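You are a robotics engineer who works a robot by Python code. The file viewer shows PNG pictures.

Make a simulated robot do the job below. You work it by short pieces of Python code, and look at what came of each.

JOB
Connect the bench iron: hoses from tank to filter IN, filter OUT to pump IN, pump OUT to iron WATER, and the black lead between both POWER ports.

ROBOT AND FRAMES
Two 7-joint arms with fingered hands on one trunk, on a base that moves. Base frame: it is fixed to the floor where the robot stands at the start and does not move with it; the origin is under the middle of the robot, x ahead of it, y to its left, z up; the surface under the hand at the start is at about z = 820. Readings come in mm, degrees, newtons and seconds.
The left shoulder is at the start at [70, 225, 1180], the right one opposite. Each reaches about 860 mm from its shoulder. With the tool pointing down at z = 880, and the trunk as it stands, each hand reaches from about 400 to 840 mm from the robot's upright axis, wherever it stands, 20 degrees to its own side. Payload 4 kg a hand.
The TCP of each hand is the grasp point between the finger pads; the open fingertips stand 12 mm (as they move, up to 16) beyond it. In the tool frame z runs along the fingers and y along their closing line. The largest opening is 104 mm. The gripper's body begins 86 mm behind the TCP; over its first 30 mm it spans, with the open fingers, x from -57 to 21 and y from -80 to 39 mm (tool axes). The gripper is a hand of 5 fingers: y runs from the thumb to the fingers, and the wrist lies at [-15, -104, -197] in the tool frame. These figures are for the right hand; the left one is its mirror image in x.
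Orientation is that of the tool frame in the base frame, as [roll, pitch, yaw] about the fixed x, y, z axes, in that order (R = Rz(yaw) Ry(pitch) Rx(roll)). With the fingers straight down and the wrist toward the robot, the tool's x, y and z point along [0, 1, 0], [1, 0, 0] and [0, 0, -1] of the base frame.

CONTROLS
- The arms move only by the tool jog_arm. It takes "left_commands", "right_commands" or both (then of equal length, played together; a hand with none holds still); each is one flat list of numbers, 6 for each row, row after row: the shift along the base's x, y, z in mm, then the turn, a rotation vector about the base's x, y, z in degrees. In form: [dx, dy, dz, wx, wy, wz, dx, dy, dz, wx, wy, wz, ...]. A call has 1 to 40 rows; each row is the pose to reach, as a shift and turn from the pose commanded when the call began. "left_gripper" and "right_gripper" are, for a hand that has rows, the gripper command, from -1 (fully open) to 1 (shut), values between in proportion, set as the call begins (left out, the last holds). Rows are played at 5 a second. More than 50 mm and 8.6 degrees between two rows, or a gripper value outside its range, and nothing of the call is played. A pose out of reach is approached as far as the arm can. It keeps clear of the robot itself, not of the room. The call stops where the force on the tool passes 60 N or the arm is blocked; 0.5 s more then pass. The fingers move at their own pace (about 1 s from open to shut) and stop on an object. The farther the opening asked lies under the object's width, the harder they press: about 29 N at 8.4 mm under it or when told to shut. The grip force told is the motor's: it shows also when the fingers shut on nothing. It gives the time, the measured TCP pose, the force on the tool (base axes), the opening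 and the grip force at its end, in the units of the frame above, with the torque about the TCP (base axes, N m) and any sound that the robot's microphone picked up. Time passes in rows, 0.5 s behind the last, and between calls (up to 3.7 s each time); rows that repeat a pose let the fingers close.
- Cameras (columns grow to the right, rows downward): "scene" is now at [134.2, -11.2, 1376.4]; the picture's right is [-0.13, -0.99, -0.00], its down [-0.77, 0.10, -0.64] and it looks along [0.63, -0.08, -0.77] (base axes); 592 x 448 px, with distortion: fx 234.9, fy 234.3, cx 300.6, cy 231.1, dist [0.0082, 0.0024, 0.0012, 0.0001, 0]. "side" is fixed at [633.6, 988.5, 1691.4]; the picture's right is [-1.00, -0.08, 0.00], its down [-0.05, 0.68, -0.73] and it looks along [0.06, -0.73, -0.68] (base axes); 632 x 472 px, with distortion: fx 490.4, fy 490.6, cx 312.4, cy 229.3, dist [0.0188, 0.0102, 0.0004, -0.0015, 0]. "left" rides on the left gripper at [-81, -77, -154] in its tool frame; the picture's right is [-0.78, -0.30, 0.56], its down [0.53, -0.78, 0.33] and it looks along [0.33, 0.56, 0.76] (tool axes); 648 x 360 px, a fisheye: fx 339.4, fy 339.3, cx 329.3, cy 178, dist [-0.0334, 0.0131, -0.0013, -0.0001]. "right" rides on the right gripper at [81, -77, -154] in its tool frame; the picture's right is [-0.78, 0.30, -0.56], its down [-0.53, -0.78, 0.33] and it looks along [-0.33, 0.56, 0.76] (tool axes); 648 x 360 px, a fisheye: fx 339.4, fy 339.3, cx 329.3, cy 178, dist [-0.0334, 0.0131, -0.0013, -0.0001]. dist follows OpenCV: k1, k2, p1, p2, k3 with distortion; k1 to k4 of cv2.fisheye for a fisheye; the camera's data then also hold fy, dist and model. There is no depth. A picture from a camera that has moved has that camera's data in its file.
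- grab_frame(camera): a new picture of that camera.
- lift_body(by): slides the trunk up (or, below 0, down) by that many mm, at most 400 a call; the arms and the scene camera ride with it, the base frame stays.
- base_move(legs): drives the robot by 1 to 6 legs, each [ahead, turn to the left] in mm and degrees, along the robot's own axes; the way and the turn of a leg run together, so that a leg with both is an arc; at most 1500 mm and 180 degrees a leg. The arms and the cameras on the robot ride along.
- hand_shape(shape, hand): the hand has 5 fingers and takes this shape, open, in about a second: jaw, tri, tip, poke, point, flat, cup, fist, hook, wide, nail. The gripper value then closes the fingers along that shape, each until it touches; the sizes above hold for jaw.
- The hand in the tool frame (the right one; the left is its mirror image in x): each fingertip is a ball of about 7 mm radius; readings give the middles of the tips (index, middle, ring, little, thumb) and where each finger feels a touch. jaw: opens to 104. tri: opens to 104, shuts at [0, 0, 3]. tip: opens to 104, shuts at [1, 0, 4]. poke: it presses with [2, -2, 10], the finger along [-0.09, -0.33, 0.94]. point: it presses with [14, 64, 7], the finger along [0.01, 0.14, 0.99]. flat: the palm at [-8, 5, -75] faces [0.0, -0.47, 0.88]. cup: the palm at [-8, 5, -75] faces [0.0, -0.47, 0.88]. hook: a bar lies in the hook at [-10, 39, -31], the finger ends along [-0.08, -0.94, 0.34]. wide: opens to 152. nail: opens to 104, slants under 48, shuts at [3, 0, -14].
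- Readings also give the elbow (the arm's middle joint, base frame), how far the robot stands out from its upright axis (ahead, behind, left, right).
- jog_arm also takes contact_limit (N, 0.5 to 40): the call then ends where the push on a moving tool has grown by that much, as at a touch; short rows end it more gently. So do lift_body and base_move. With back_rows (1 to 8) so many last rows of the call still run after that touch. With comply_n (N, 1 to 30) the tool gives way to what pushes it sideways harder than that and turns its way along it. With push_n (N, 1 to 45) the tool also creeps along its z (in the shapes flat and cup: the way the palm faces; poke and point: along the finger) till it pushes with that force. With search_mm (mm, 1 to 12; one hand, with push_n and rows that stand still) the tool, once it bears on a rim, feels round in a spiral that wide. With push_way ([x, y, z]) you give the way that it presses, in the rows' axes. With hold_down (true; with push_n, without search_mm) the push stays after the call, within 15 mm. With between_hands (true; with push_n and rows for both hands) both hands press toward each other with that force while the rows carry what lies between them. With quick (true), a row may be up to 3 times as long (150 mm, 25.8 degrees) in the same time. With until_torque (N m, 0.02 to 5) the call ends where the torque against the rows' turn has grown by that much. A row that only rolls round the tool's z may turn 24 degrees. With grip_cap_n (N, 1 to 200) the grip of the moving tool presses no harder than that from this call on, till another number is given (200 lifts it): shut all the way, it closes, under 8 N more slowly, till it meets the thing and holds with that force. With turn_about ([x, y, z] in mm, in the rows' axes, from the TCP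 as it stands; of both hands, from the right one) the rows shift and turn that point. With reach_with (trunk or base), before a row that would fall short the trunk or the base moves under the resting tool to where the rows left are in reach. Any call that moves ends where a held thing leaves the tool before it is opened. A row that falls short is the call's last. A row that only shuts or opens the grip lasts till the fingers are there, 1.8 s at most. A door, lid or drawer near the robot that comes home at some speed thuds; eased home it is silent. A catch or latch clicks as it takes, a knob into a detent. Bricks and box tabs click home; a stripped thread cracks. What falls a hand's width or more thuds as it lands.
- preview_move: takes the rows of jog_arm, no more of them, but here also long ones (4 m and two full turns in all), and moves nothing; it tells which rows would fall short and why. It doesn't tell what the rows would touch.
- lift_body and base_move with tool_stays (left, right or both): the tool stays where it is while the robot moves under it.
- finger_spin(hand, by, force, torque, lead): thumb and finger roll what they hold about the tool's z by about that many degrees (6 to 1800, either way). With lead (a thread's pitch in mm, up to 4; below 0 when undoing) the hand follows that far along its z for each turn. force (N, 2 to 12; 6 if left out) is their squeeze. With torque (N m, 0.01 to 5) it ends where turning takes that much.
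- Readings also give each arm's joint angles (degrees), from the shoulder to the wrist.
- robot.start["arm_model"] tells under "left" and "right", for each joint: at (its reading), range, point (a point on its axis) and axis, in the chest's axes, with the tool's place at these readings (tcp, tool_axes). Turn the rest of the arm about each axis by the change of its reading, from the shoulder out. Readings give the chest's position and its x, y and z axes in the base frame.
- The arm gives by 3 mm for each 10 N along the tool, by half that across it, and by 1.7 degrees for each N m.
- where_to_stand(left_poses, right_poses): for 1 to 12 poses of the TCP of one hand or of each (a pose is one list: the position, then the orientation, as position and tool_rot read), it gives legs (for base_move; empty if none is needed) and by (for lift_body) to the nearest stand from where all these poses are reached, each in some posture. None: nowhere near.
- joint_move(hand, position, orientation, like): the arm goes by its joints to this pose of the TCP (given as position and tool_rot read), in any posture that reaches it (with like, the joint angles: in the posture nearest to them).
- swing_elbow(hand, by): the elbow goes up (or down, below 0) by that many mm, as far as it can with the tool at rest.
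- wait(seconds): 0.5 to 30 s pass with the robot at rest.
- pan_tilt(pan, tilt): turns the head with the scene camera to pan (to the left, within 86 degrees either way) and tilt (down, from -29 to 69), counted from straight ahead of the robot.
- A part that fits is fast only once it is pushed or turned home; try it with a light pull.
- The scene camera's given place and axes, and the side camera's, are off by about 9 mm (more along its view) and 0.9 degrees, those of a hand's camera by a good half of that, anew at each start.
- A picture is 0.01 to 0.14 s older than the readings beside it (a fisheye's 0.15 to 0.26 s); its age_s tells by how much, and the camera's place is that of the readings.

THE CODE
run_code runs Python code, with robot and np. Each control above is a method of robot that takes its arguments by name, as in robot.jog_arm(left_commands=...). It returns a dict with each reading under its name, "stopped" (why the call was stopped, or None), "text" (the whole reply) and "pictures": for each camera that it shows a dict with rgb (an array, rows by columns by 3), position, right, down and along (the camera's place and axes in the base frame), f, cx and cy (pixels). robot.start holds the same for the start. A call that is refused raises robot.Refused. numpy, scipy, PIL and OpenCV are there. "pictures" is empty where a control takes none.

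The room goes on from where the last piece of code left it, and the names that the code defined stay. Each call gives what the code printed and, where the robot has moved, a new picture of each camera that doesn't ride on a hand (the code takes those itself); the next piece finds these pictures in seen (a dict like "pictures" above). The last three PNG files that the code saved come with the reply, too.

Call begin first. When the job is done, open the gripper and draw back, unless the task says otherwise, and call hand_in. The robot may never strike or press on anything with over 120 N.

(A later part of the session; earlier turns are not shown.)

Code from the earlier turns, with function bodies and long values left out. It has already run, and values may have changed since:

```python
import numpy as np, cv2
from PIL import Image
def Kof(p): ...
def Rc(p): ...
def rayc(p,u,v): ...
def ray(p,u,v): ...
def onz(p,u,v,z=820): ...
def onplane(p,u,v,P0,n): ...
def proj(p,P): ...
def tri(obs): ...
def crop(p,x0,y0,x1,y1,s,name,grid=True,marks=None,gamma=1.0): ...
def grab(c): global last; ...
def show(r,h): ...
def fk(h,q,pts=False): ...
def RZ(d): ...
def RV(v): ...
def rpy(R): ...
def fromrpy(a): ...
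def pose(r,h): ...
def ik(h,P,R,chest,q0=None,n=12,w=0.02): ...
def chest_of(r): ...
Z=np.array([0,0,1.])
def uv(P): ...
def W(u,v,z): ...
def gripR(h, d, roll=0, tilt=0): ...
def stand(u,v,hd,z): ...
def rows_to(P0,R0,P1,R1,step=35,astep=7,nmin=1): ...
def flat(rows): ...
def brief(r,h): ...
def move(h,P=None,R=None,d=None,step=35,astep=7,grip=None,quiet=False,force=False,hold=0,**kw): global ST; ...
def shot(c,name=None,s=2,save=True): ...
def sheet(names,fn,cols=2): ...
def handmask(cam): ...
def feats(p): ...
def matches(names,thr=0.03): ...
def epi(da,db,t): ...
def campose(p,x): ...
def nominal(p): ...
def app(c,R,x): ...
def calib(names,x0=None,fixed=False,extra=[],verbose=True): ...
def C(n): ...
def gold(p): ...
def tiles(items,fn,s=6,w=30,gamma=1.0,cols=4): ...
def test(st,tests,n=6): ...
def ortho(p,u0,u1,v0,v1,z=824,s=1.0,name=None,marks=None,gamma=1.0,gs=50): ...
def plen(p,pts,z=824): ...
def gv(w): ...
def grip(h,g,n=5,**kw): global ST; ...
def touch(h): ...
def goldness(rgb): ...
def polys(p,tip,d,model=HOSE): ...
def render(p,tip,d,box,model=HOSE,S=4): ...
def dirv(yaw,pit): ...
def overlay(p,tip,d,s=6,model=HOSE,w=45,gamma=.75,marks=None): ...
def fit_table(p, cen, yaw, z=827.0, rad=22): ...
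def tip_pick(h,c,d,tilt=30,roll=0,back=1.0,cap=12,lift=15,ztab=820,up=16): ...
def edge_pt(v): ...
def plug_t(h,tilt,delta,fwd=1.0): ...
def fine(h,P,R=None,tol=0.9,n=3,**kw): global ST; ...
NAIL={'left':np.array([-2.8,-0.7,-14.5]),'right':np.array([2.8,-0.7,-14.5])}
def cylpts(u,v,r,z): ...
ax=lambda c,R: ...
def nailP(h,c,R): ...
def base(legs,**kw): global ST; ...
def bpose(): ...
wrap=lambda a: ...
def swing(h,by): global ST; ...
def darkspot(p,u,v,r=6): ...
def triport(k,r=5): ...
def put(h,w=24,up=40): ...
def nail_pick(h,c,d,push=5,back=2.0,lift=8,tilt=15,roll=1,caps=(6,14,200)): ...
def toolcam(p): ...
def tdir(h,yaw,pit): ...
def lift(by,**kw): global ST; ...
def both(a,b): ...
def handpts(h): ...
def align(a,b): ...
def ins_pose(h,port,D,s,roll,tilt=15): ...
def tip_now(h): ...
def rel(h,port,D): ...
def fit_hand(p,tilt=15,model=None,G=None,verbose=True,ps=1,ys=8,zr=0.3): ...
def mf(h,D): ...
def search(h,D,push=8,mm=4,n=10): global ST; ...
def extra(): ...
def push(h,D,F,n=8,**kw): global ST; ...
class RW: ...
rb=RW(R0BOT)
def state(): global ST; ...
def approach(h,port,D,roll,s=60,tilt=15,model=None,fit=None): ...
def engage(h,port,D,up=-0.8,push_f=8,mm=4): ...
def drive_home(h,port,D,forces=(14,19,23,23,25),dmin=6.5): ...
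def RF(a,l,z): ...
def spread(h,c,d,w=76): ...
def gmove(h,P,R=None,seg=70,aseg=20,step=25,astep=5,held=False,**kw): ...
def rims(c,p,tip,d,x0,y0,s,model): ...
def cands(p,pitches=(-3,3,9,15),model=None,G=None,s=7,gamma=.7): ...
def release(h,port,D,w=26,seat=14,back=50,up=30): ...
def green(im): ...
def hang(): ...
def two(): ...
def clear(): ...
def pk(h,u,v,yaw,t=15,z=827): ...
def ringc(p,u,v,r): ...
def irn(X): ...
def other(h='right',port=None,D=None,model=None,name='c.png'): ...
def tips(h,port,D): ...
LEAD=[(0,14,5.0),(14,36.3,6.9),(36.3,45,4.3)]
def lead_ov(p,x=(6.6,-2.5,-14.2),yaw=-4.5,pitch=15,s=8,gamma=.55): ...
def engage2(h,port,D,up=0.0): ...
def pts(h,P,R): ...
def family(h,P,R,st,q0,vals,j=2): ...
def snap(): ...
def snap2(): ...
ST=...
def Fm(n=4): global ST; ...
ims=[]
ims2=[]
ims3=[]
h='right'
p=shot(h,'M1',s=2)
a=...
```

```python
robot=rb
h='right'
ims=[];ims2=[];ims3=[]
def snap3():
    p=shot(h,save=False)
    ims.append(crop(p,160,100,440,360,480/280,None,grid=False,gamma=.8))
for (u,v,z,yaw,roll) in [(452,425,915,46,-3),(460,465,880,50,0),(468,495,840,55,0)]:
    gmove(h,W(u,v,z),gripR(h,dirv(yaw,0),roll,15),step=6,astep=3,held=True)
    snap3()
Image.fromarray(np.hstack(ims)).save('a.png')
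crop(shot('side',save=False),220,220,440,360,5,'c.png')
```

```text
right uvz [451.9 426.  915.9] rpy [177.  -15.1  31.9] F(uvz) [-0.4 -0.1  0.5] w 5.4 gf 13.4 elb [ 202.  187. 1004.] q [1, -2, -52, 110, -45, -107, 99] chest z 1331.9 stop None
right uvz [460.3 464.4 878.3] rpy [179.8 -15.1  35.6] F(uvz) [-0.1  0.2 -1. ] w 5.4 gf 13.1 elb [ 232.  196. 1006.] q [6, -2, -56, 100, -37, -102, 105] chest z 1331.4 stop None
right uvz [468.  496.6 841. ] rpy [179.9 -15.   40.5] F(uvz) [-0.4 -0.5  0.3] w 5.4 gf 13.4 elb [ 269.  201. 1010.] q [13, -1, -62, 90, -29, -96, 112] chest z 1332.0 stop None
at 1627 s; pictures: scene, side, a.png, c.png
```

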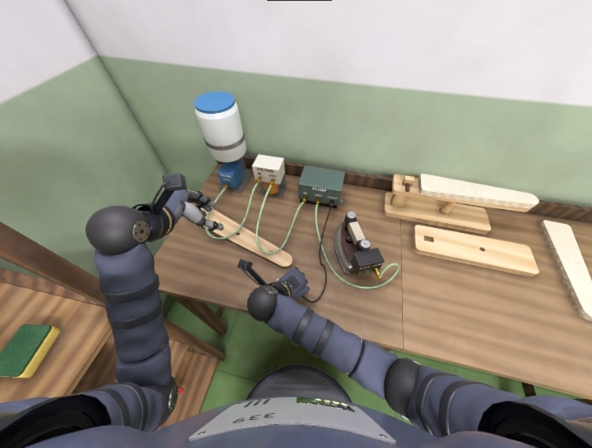

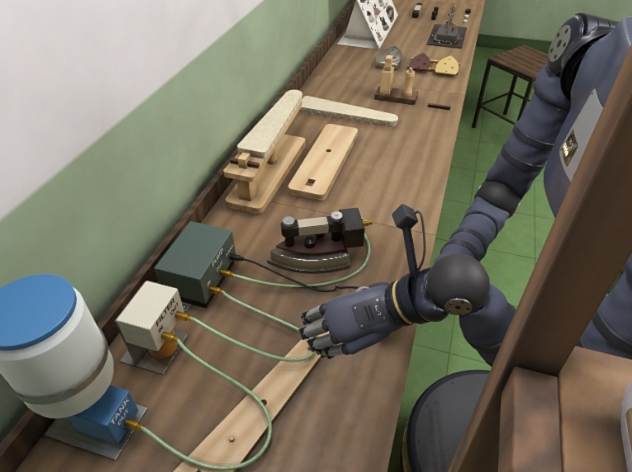

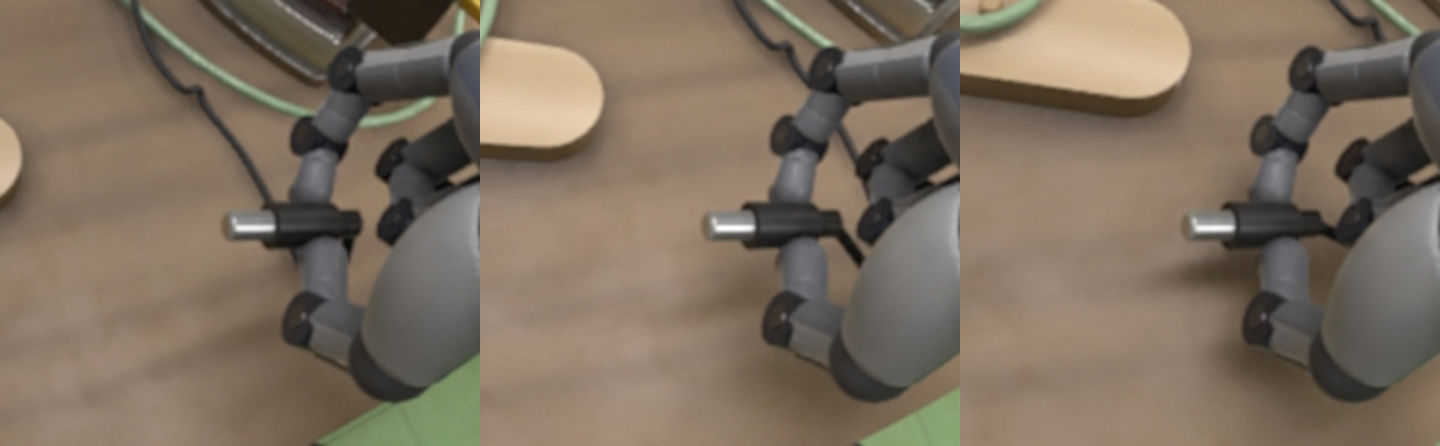

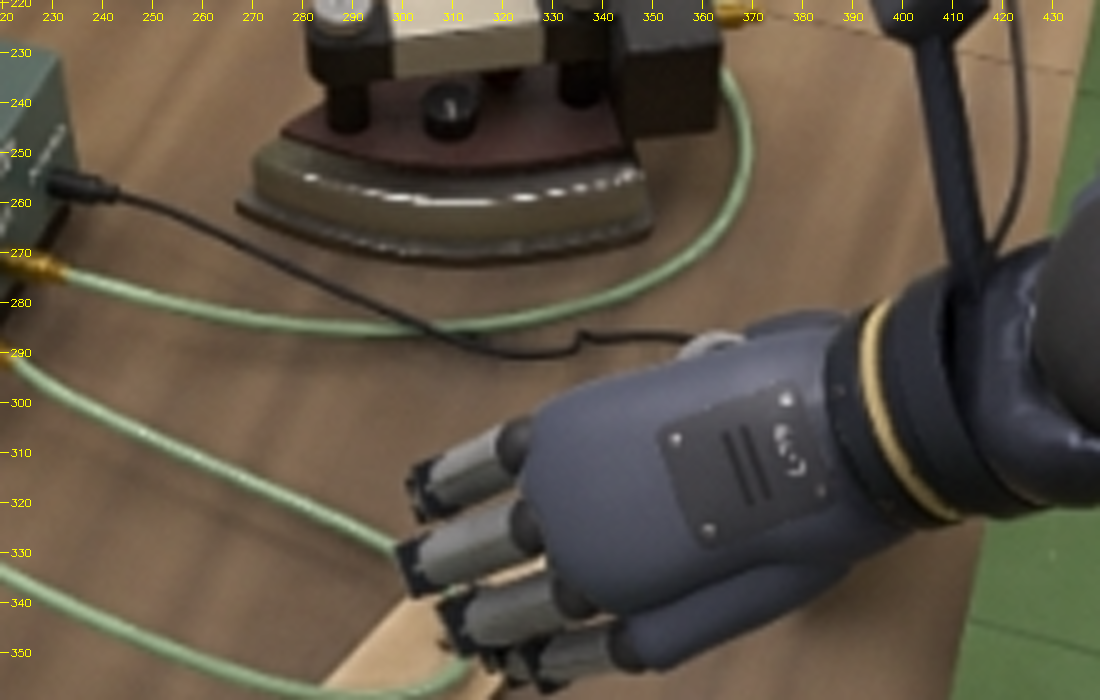

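```python
robot=rb
h='right'
move(h,d=W(3,4,-20),step=5,contact_limit=3)
move(h,d=[0,0,-12],step=2,contact_limit=2.5); touch(h)
ims=[]; snap3()
move(h,d=[0,0,1.0],step=1,hold=1)
grip(h,gv(14),n=4); snap3()
grip(h,gv(26),n=4)
move(h,d=[0,0,25],step=5,hold=1); snap3()
Image.fromarray(np.hstack(ims)).save('a.png')
move(h,d=W(14,-12,25),step=10,hold=1)
p=shot(h,'M2',save=False)
ortho(C(p),420,560,450,570,z=826.8,s=7,name='b.png',gs=10,gamma=.8)
```

```text
right uvz [471.1 499.9 820. ] rpy [180.  -14.9  40.5] F(uvz) [-1.2  0.2 -0.4] w 5.4 gf 13.1 elb [ 274.  203. 1015.] q [14, -2, -63, 85, -28, -94, 114] chest z 1331.8 stop None
right uvz [470.8 500.  813.9] rpy [179.9 -15.   40.5] F(uvz) [0.6 0.7 1.6] w 5.5 gf 16.1 elb [ 272.  202. 1014.] q [13, -2, -63, 84, -28, -92, 115] chest z 1331.8 stop stopped in row 6 (right hand): the force on the tool changed by as much as was asked; the commanded pose now lies on the row's line, as far along as the tool got
  tips [4.6, 10.3, -10.8] [0.7, -12.5, -14.7] touch [[2.3, 5.9, -13.2], None, None, None, [2.1, -8.4, -15.0]]
right uvz [470.9 498.4 815.4] rpy [180.  -15.   40.5] F(uvz) [0.3 0.2 0.8] w 6.3 gf 13.5 elb [ 271.  207. 1011.] q [13, -1, -63, 84, -28, -93, 115] chest z 1331.8 stop None
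right uvz [470.7 498.6 815.5] rpy [180.  -15.   40.5] F(uvz) [-0.4  1.   0.1] w 15.1 gf 0.1 elb [ 270.  204. 1012.] q [13, -1, -63, 84, -28, -93, 115] chest z 1331.8 stop None
  tips [[3.0, 14.3, -12.5], [-8.6, -2.5, -56.7]] [-0.2, -15.2, -15.1] touch None
right uvz [470.8 498.5 815.5] rpy [180.  -15.   40.5] F(uvz) [ 0.3 -0.1  0.2] w 26.2 gf 0.1 elb [ 267.  205. 1015.] q [13, -1, -63, 84, -28, -93, 115] chest z 1331.8 stop None
  tips [[2.5, 20.2, -13.9], [-7.5, -3.8, -47.5]] [2.2, -21.6, -15.9] touch None
right uvz [471.  498.6 838.5] rpy [180.  -15.   40.5] F(uvz) [-0.   1.2 -0.5] w 26.2 gf 0.0 elb [ 270.  207. 1012.] q [14, -1, -63, 89, -28, -96, 112] chest z 1331.8 stop None
right uvz [484.2 487.4 866. ] rpy [180.  -15.   40.5] F(uvz) [-1.5  0.3 -0.2] w 26.2 gf 0.1 elb [ 282.  200. 1013.] q [14, 0, -61, 94, -27, -99, 108] chest z 1331.8 stop None
at 1639 s; pictures: scene, side, a.png, b.png
```

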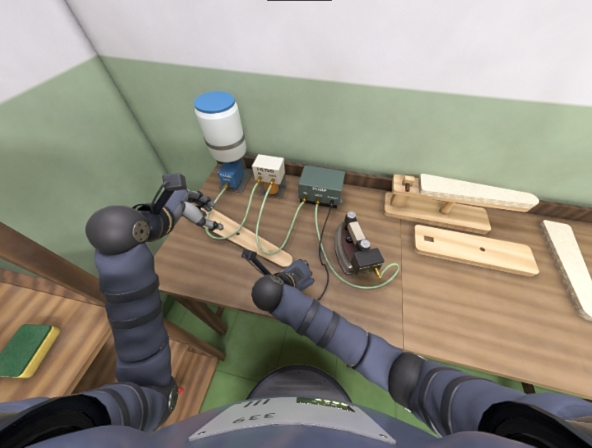

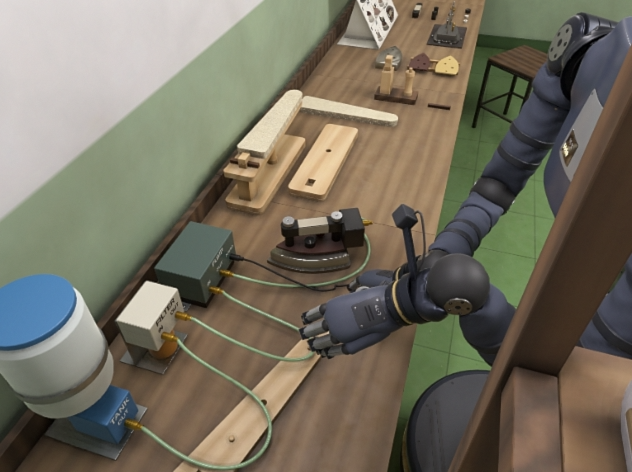

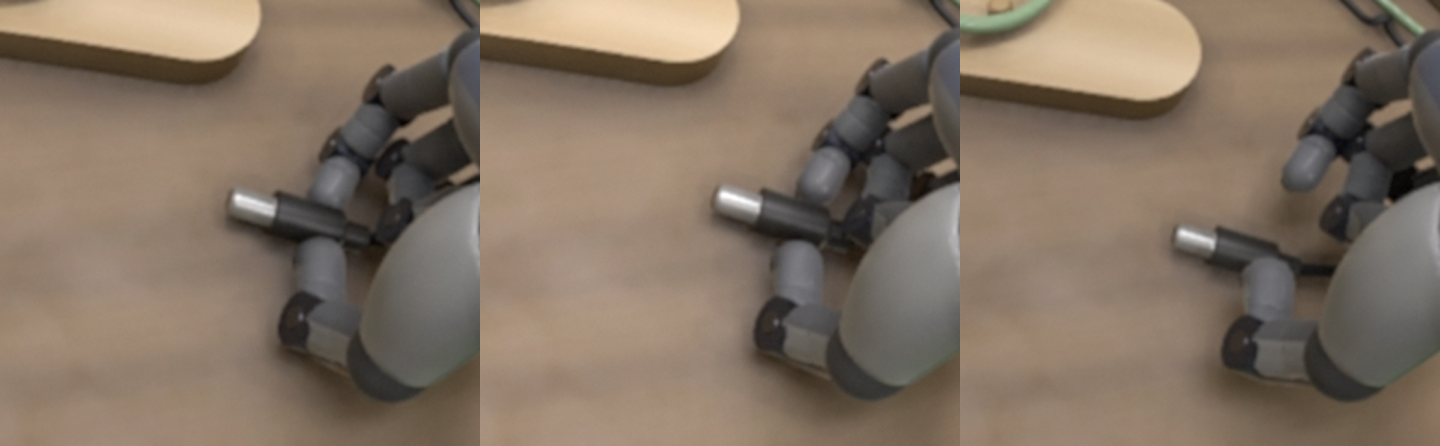

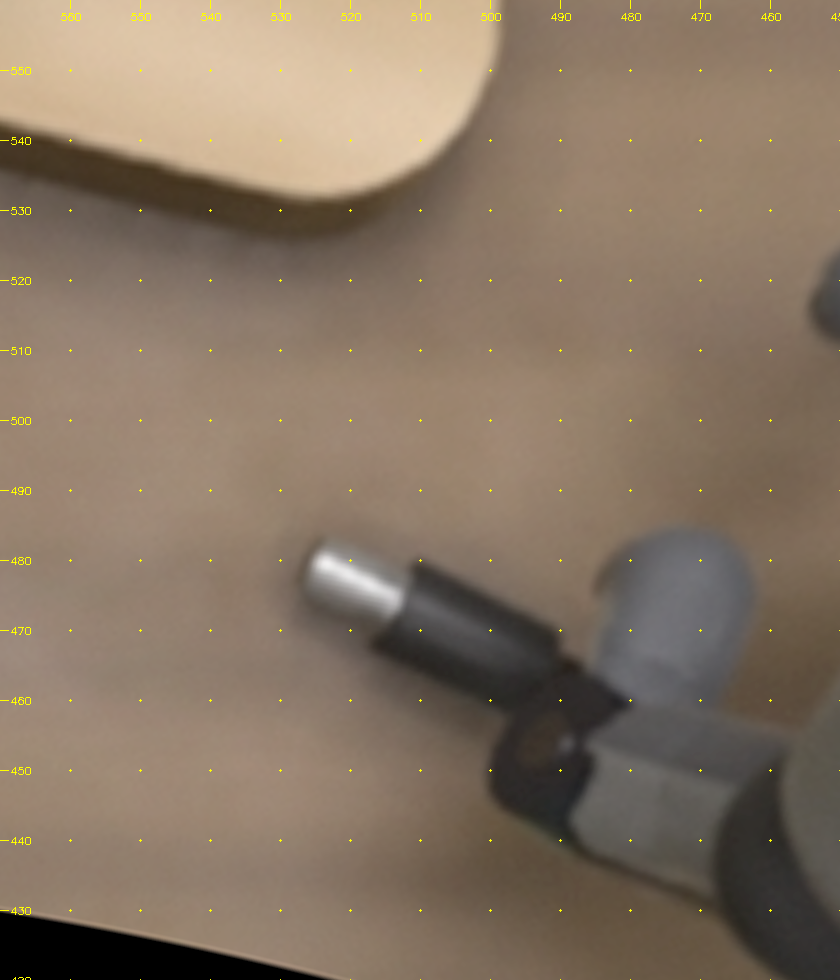

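```python
robot=rb
h='right'
d=dirv(63.5,0); tip=W(479.2,525.8,826.8)
i1=overlay(C('M2'),tip,d,s=8,model=LEAD,gamma=.7)
Rg=gripR(h,d,-1,15); P=tip-25.2*d-Rg@NAIL[h]
gmove(h,P+W(0,0,30)-6*d-6*np.cross(Z,d),Rg,step=12)
p=shot(h,'M3',save=False)
i2=overlay(C('M3'),tip,d,s=8,model=LEAD,gamma=.7)
Image.fromarray(np.hstack([i1,i2])).save('a.png')
```

```text
right uvz [472.9 496.7 840.3] rpy [179.1 -15.   49.2] F(uvz) [-0.1 -0.  -0.8] w 26.2 gf 0.2 elb [ 281.  181. 1013.] q [15, 3, -65, 92, -26, -92, 107] chest z 1331.4 stop None
at 1641 s; pictures: scene, side, a.png
```

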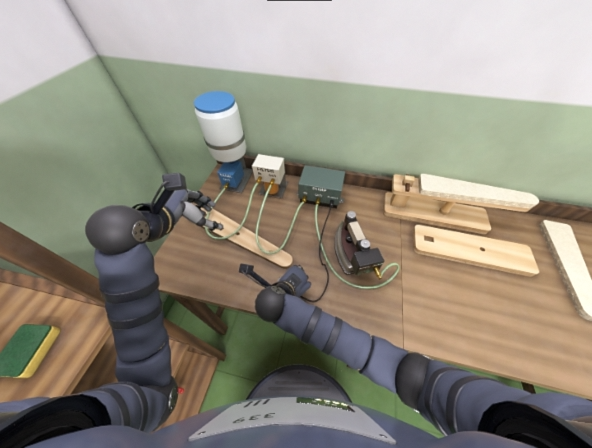

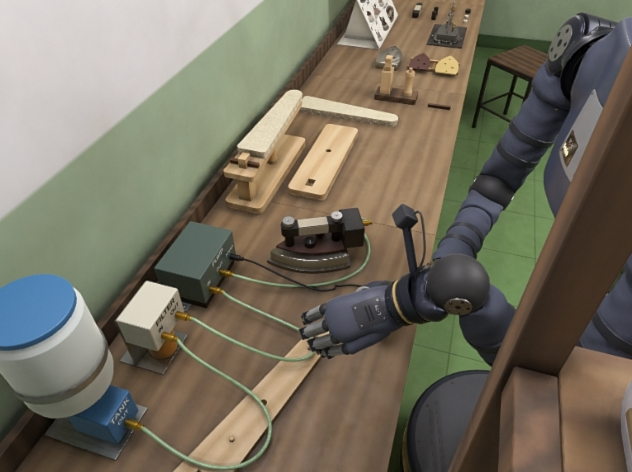

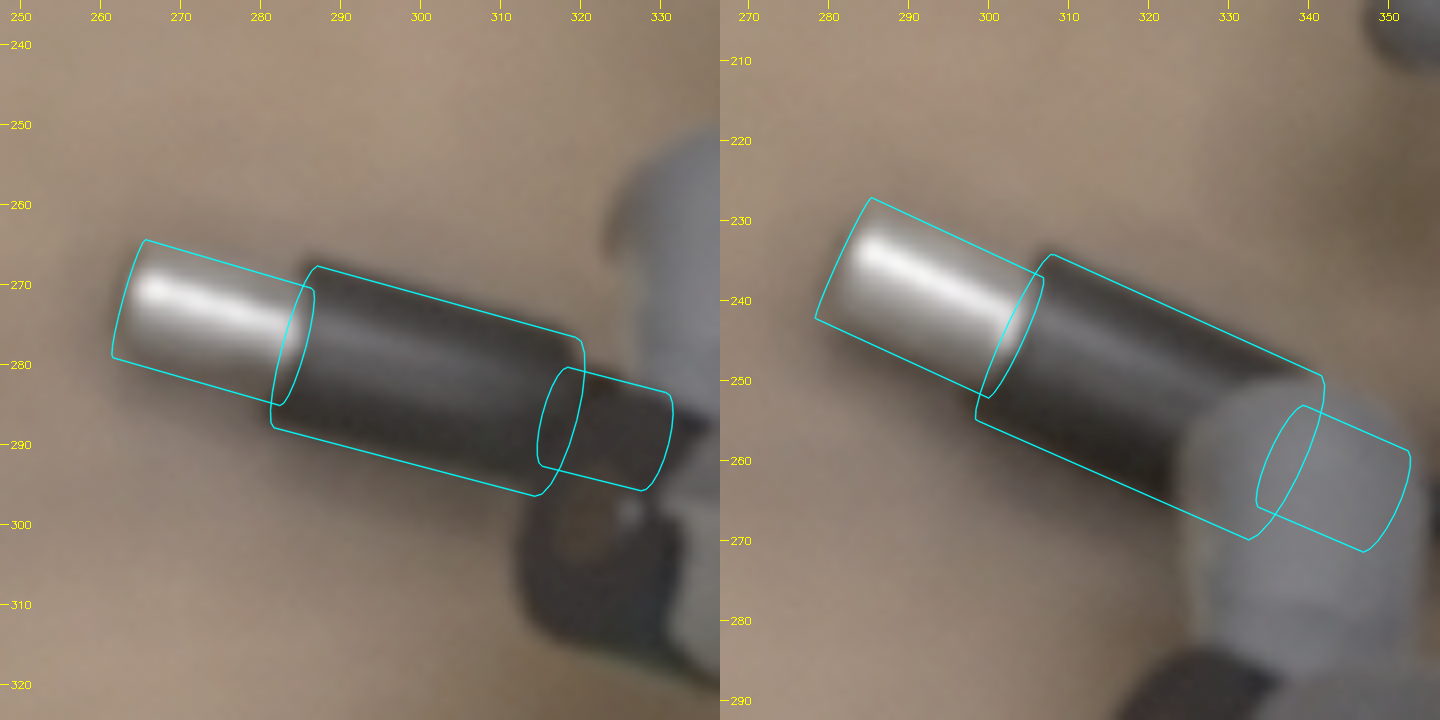

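```python
robot=rb
h='right'
d=dirv(63.5,0); c=W(479.5,525.8,826.8)-25.2*d
grip(h,gv(24),n=3)
ok=nail_pick(h,c,d,back=3.5,roll=0); print(ok)
if ok:
    move(h,d=[0,0,10],step=3,hold=1); touch(h)
    p=shot(h,'L5',save=False); Image.fromarray(lead_ov(p,x=(7.5,-2.2,-14.0),yaw=-1,pitch=15)).save('b.png')
```

```text
right uvz [472.9 496.7 840.1] rpy [179.2 -15.   49.1] F(uvz) [0.4 0.5 0. ] w 23.8 gf 0.1 elb [ 281.  181. 1013.] q [14, 3, -65, 92, -26, -92, 107] chest z 1331.4 stop None
  tips [[1.9, 19.4, -13.5], [-7.5, -3.8, -47.5]] [1.9, -19.9, -15.1] touch None
right uvz [468.7 499.5 826.6] rpy [179.5 -14.6  48.9] F(uvz) [ 0.4 -0.2  0. ] w 23.8 gf 0.1 elb [ 275.  184. 1013.] q [14, 2, -65, 90, -26, -90, 108] chest z 1331.4 stop None
  fine 2 err [0.9 0.2 0. ]
right uvz [469.5 500.9 813. ] rpy [-179.8  -15.3   48.8] F(uvz) [-0.1  1.   0. ] w 24.0 gf 0.1 elb [ 276.  185. 1011.] q [13, 2, -64, 87, -26, -88, 109] chest z 1331.4 stop stopped in row 6 (right hand): the force on the tool changed by as much as was asked; the commanded pose now lies on the row's line, as far along as the tool got
  tips [1.9, 19.4, -13.5] [3.2, -19.8, -14.9] touch [None, None, None, None, [-1.9, -22.0, -6.6]]
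  ball centres at [468.4 500.2 827.7]
right uvz [469.3 500.4 812.5] rpy [-179.9  -15.4   48.8] F(uvz) [ 0.5 -1.5  5.7] w 10.3 gf 5.7 elb [ 276.  184. 1009.] q [13, 2, -64, 87, -27, -87, 110] chest z 1330.3 stop None
  tips [[3.6, 11.8, -14.4], [-8.3, -1.2, -58.6]] [2.7, -14.3, -16.4] touch [[2.4, 8.8, -12.9], None, None, None, [1.9, -9.3, -12.3]]
right uvz [469.2 500.3 812.5] rpy [-179.9  -15.5   48.9] F(uvz) [-0.7 -0.1  4.6] w 9.1 gf 14.1 elb [ 276.  185. 1009.] q [13, 2, -64, 87, -27, -87, 110] chest z 1330.3 stop None
  tips [[4.1, 10.4, -14.9], [-8.3, -1.2, -58.6]] [2.9, -12.6, -16.2] touch [[4.3, 6.9, -12.2], None, None, None, [2.7, -8.7, -14.3]]
right uvz [469.5 500.8 812.4] rpy [-179.9  -15.5   48.9] F(uvz) [0.5 1.2 4.4] w 8.1 gf 28.9 elb [ 274.  185. 1012.] q [13, 2, -64, 87, -27, -87, 110] chest z 1330.3 stop None
  tips [[4.1, 10.4, -14.9], [-8.3, -1.2, -58.6]] [2.9, -12.6, -16.2] touch [[3.1, 7.7, -13.3], None, None, None, [3.2, -8.7, -14.4]]
right uvz [470.9 501.7 818.7] rpy [-179.8  -15.4   48.9] F(uvz) [-0.1  0.1  0.2] w 7.8 gf 12.4 elb [ 276.  184. 1010.] q [13, 2, -64, 88, -26, -88, 109] chest z 1330.3 stop None
  tips [6.4, 10.2, -13.6] [3.8, -14.2, -14.9] touch [[5.0, 5.0, -14.9], None, None, None, [2.4, -8.3, -15.3]]
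True
right uvz [468.7 501.  827.2] rpy [-179.8  -15.4   48.9] F(uvz) [-0.4 -0.  -0.6] w 7.9 gf 13.4 elb [ 275.  185. 1012.] q [13, 2, -64, 90, -26, -90, 108] chest z 1330.2 stop None
  tips [6.4, 10.2, -13.6] [4.7, -14.2, -15.8] touch [[6.1, 5.5, -14.3], None, None, None, [5.3, -8.7, -15.0]]
tip [31.8 -2.6 -7.5]
at 1656 s; pictures: scene, side, a.png, b.png
```

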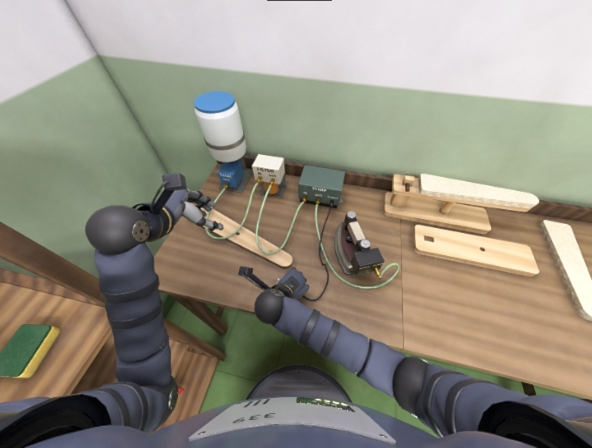

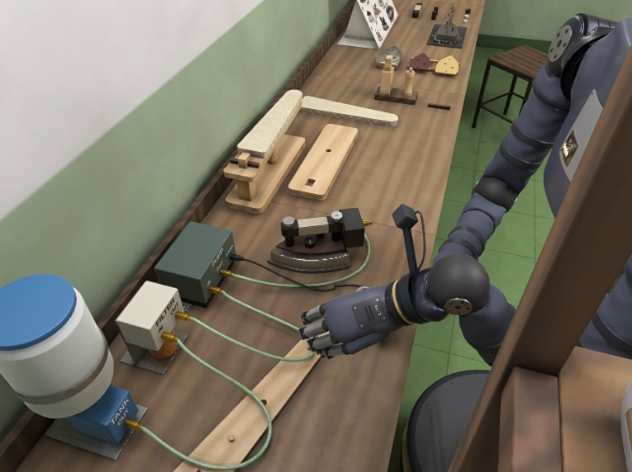

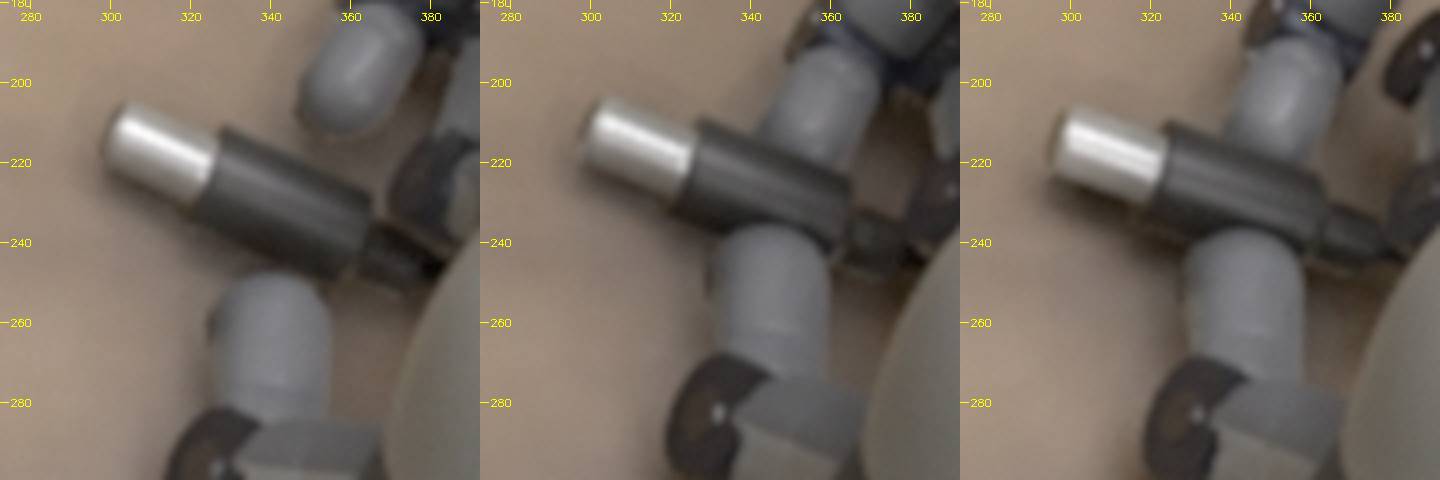

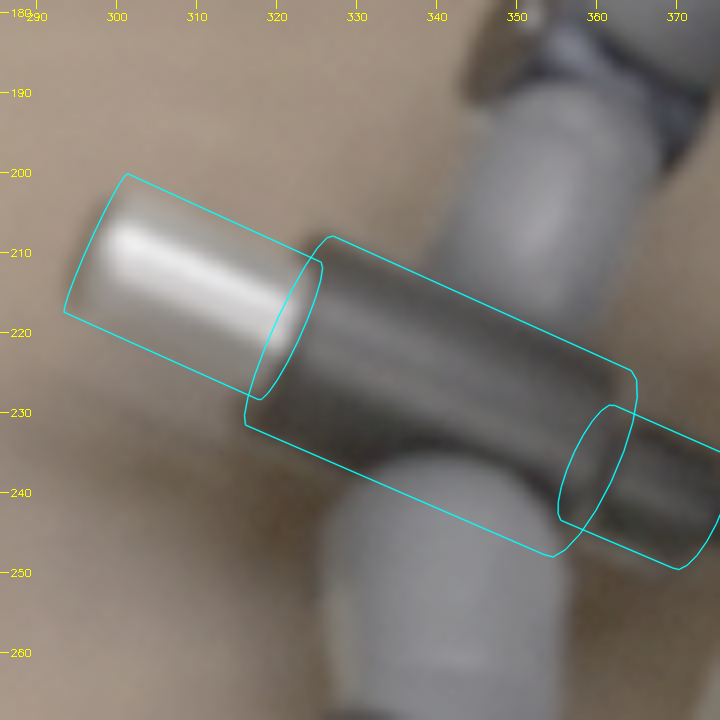

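```python
robot=rb
h='right'
ims=[];ims2=[]
def snap4():
    p=shot(h,save=False)
    ims.append(crop(p,160,100,440,360,480/280,None,grid=False,gamma=.8))
    ims2.append(cv2.resize(lead_ov(p,x=(7.5,-2.2,-14.0),yaw=-2,pitch=14),(480,480)))
for (u,v,z,yaw,roll) in [(465,475,865,55,0),(458,425,905,46,-3),(465,365,915,42,-6)]:
    gmove(h,W(u,v,z),gripR(h,dirv(yaw,0),roll,15),step=6,astep=3,held=True)
snap4()
base([[45,0]],tool_stays='right'); brief(ST,'right')
snap4()
base([[0,-18]],tool_stays='right'); brief(ST,'right'); brief(ST,'left')
snap4()
Image.fromarray(np.vstack([np.hstack(ims),np.hstack(ims2)])).save('a.png')
```

```text
right uvz [466.1 473.8 865.9] rpy [180.  -14.8  40.7] F(uvz) [-0.7 -0.7 -0.4] w 7.9 gf 12.9 elb [ 266.  185. 1009.] q [12, 2, -61, 98, -29, -100, 108] chest z 1330.2 stop None
right uvz [455.7 427.2 905.7] rpy [176.9 -14.9  32.2] F(uvz) [-0.6  0.3 -0.2] w 7.9 gf 13.0 elb [ 258.  167. 1007.] q [9, 4, -60, 108, -34, -112, 109] chest z 1332.1 stop None
right uvz [465.8 364.1 913.2] rpy [173.6 -15.3  29.1] F(uvz) [ 0.6 -0.5 -0.5] w 8.0 gf 13.2 elb [ 255.  121. 1008.] q [7, 12, -58, 115, -36, -114, 109] chest z 1329.4 stop None
tip [31.9 -3.1 -7.9]
base uv [117.9 372.3] heading 13.2 stop None
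right uvz [466.5 365.  912.6] rpy [173.7 -15.2  29.1] F(uvz) [-0.2  0.3  0.1] w 8.0 gf 13.7 elb [ 259.  122. 1005.] q [0, 12, -60, 120, -43, -115, 109] chest z 1331.3 stop None
tip [31.9 -3.1 -7.9]
base uv [117.7 372.1] heading -5.0 stop None
right uvz [466.6 364.5 912.2] rpy [173.8 -15.3  29.2] F(uvz) [ 0.1  0.2 -0.9] w 8.0 gf 13.4 elb [ 208.  143. 1003.] q [6, 3, -68, 110, -42, -108, 101] chest z 1331.0 stop None
left uvz [ 615.9  537.3 1089.3] rpy [179.7  35.   99.8] F(uvz) [-1.   0.5  0.3] w 56.4 gf 0.2 elb [ 264.  624. 1007.] q [7, 6, 6, 136, 14, -94, 45] chest z 1331.0 stop None
tip [31.9 -3.1 -7.9]
at 1670 s; pictures: scene, side, a.png
```

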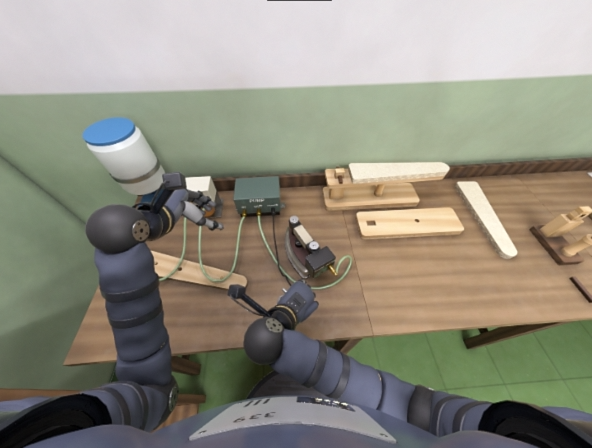

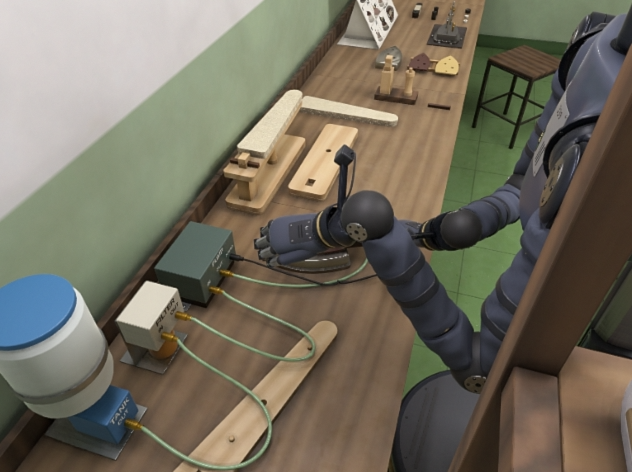

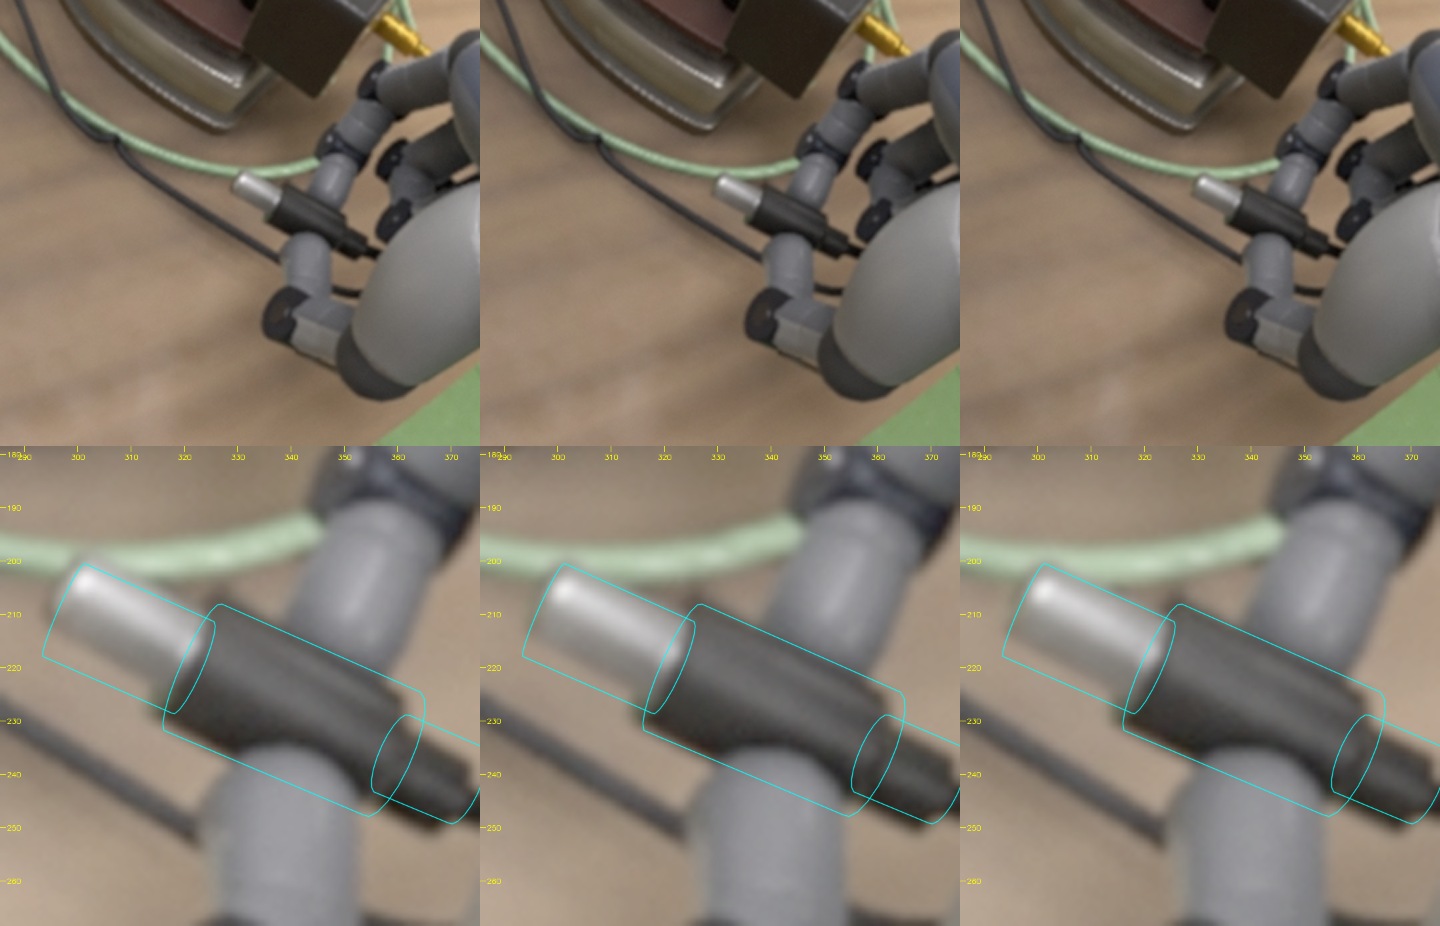

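```python
robot=rb
h='left'
DI=dirv(27,0); VI=np.cross(Z,DI)
Rl=gripR('left',-DI,3,8)
gmove(h,W(655,420,1070),gripR('left',-dirv(60,0),3,18))
gmove(h,W(652,319,1015),Rl)
clear()
p=shot('left','H1',s=2); q=shot('right','H2',s=2)
```

```text
left uvz [ 654.7  420.3 1070.6] rpy [176.8  18.2  44.7] F(uvz) [ 0.1 -0.5  0.4] w 56.4 gf 0.1 elb [ 382.  676. 1063.] q [29, 18, -18, 110, 44, -87, 14] chest z 1331.1 stop None
left uvz [ 651.5  319.3 1013.7] rpy [177.    8.3  12.5] F(uvz) [ 0.   0.2 -0.8] w 56.4 gf 0.0 elb [ 422.  636. 1084.] q [38, 13, -36, 92, 52, -79, -13] chest z 1331.3 stop None
  right wrist [ 334.6  412.  1086.6] left cam to right forearm 246 left wrist to it 325
at 1677 s; pictures: scene, side, H1.png, H2.png
```

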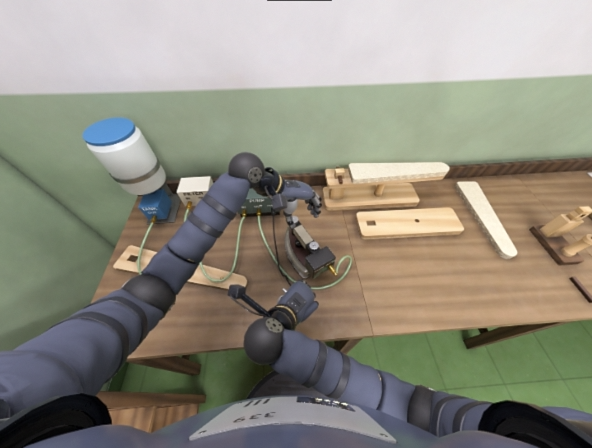

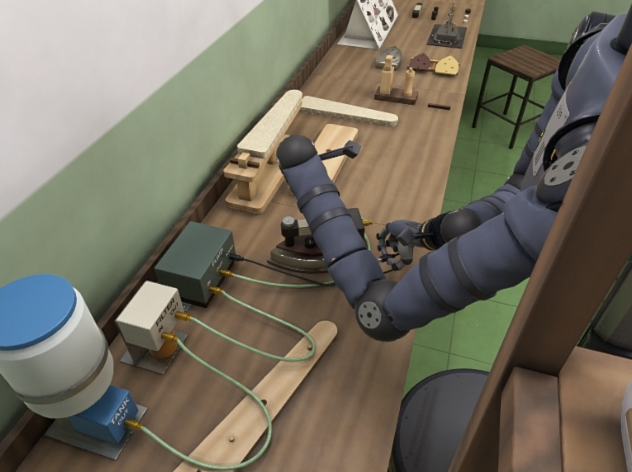

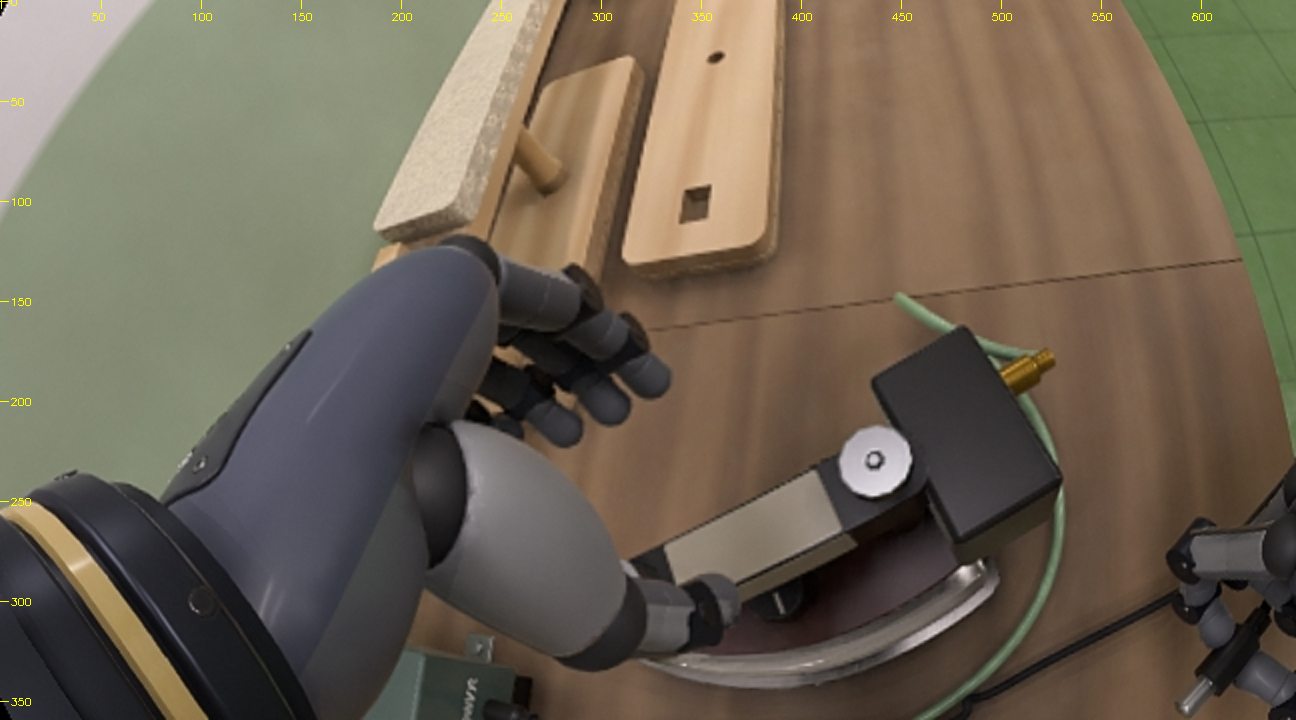

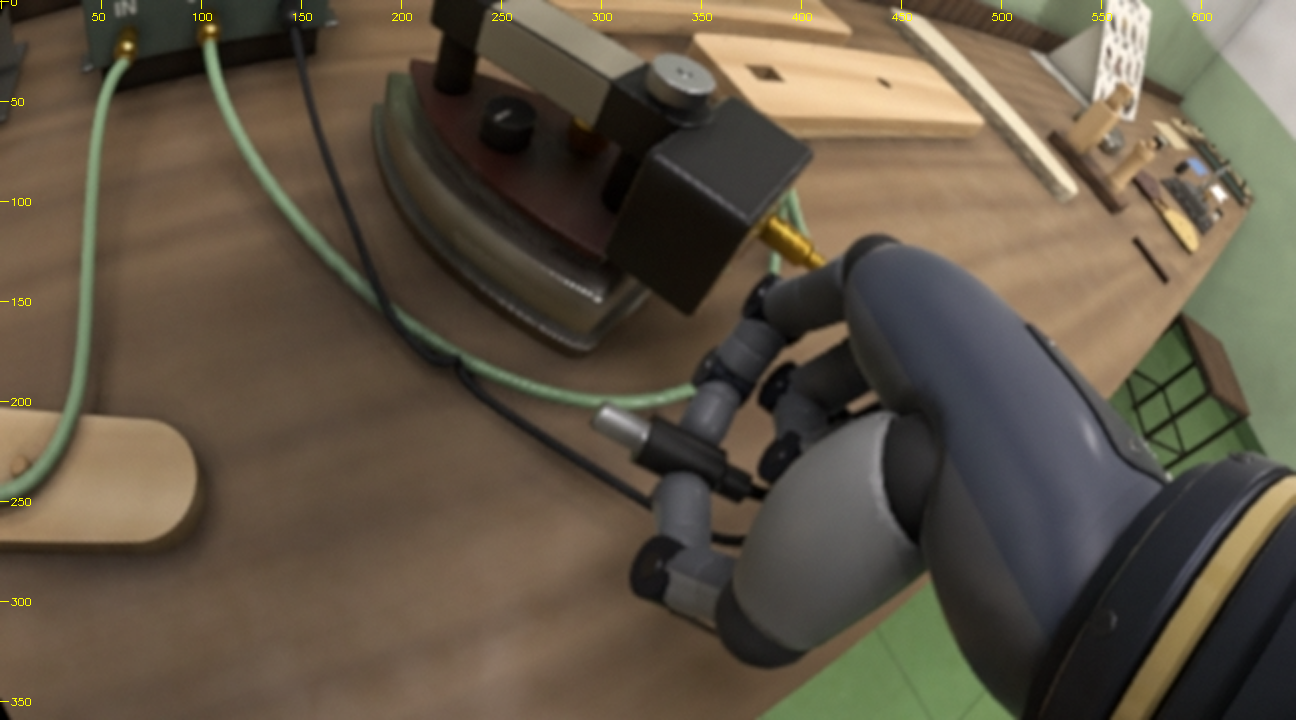

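```python
robot=rb
p=C('H1'); q=C('H2')
X,r=tri([(p,436.5,229.7),(q,341.5,36.3)]); print('rear cap',uv(X),r)
ortho(p,490,730,220,400,z=936,s=5,name='a.png',gs=10,gamma=.7)
crop(p,420,140,560,300,6,'b.png',gamma=.5)
crop(q,280,30,430,170,6,'c.png',gamma=.5)
```

```text
rear cap [602.9 291.9 949.1] [0.6 0.6]
at 1677 s; pictures: a.png, b.png, c.png
```

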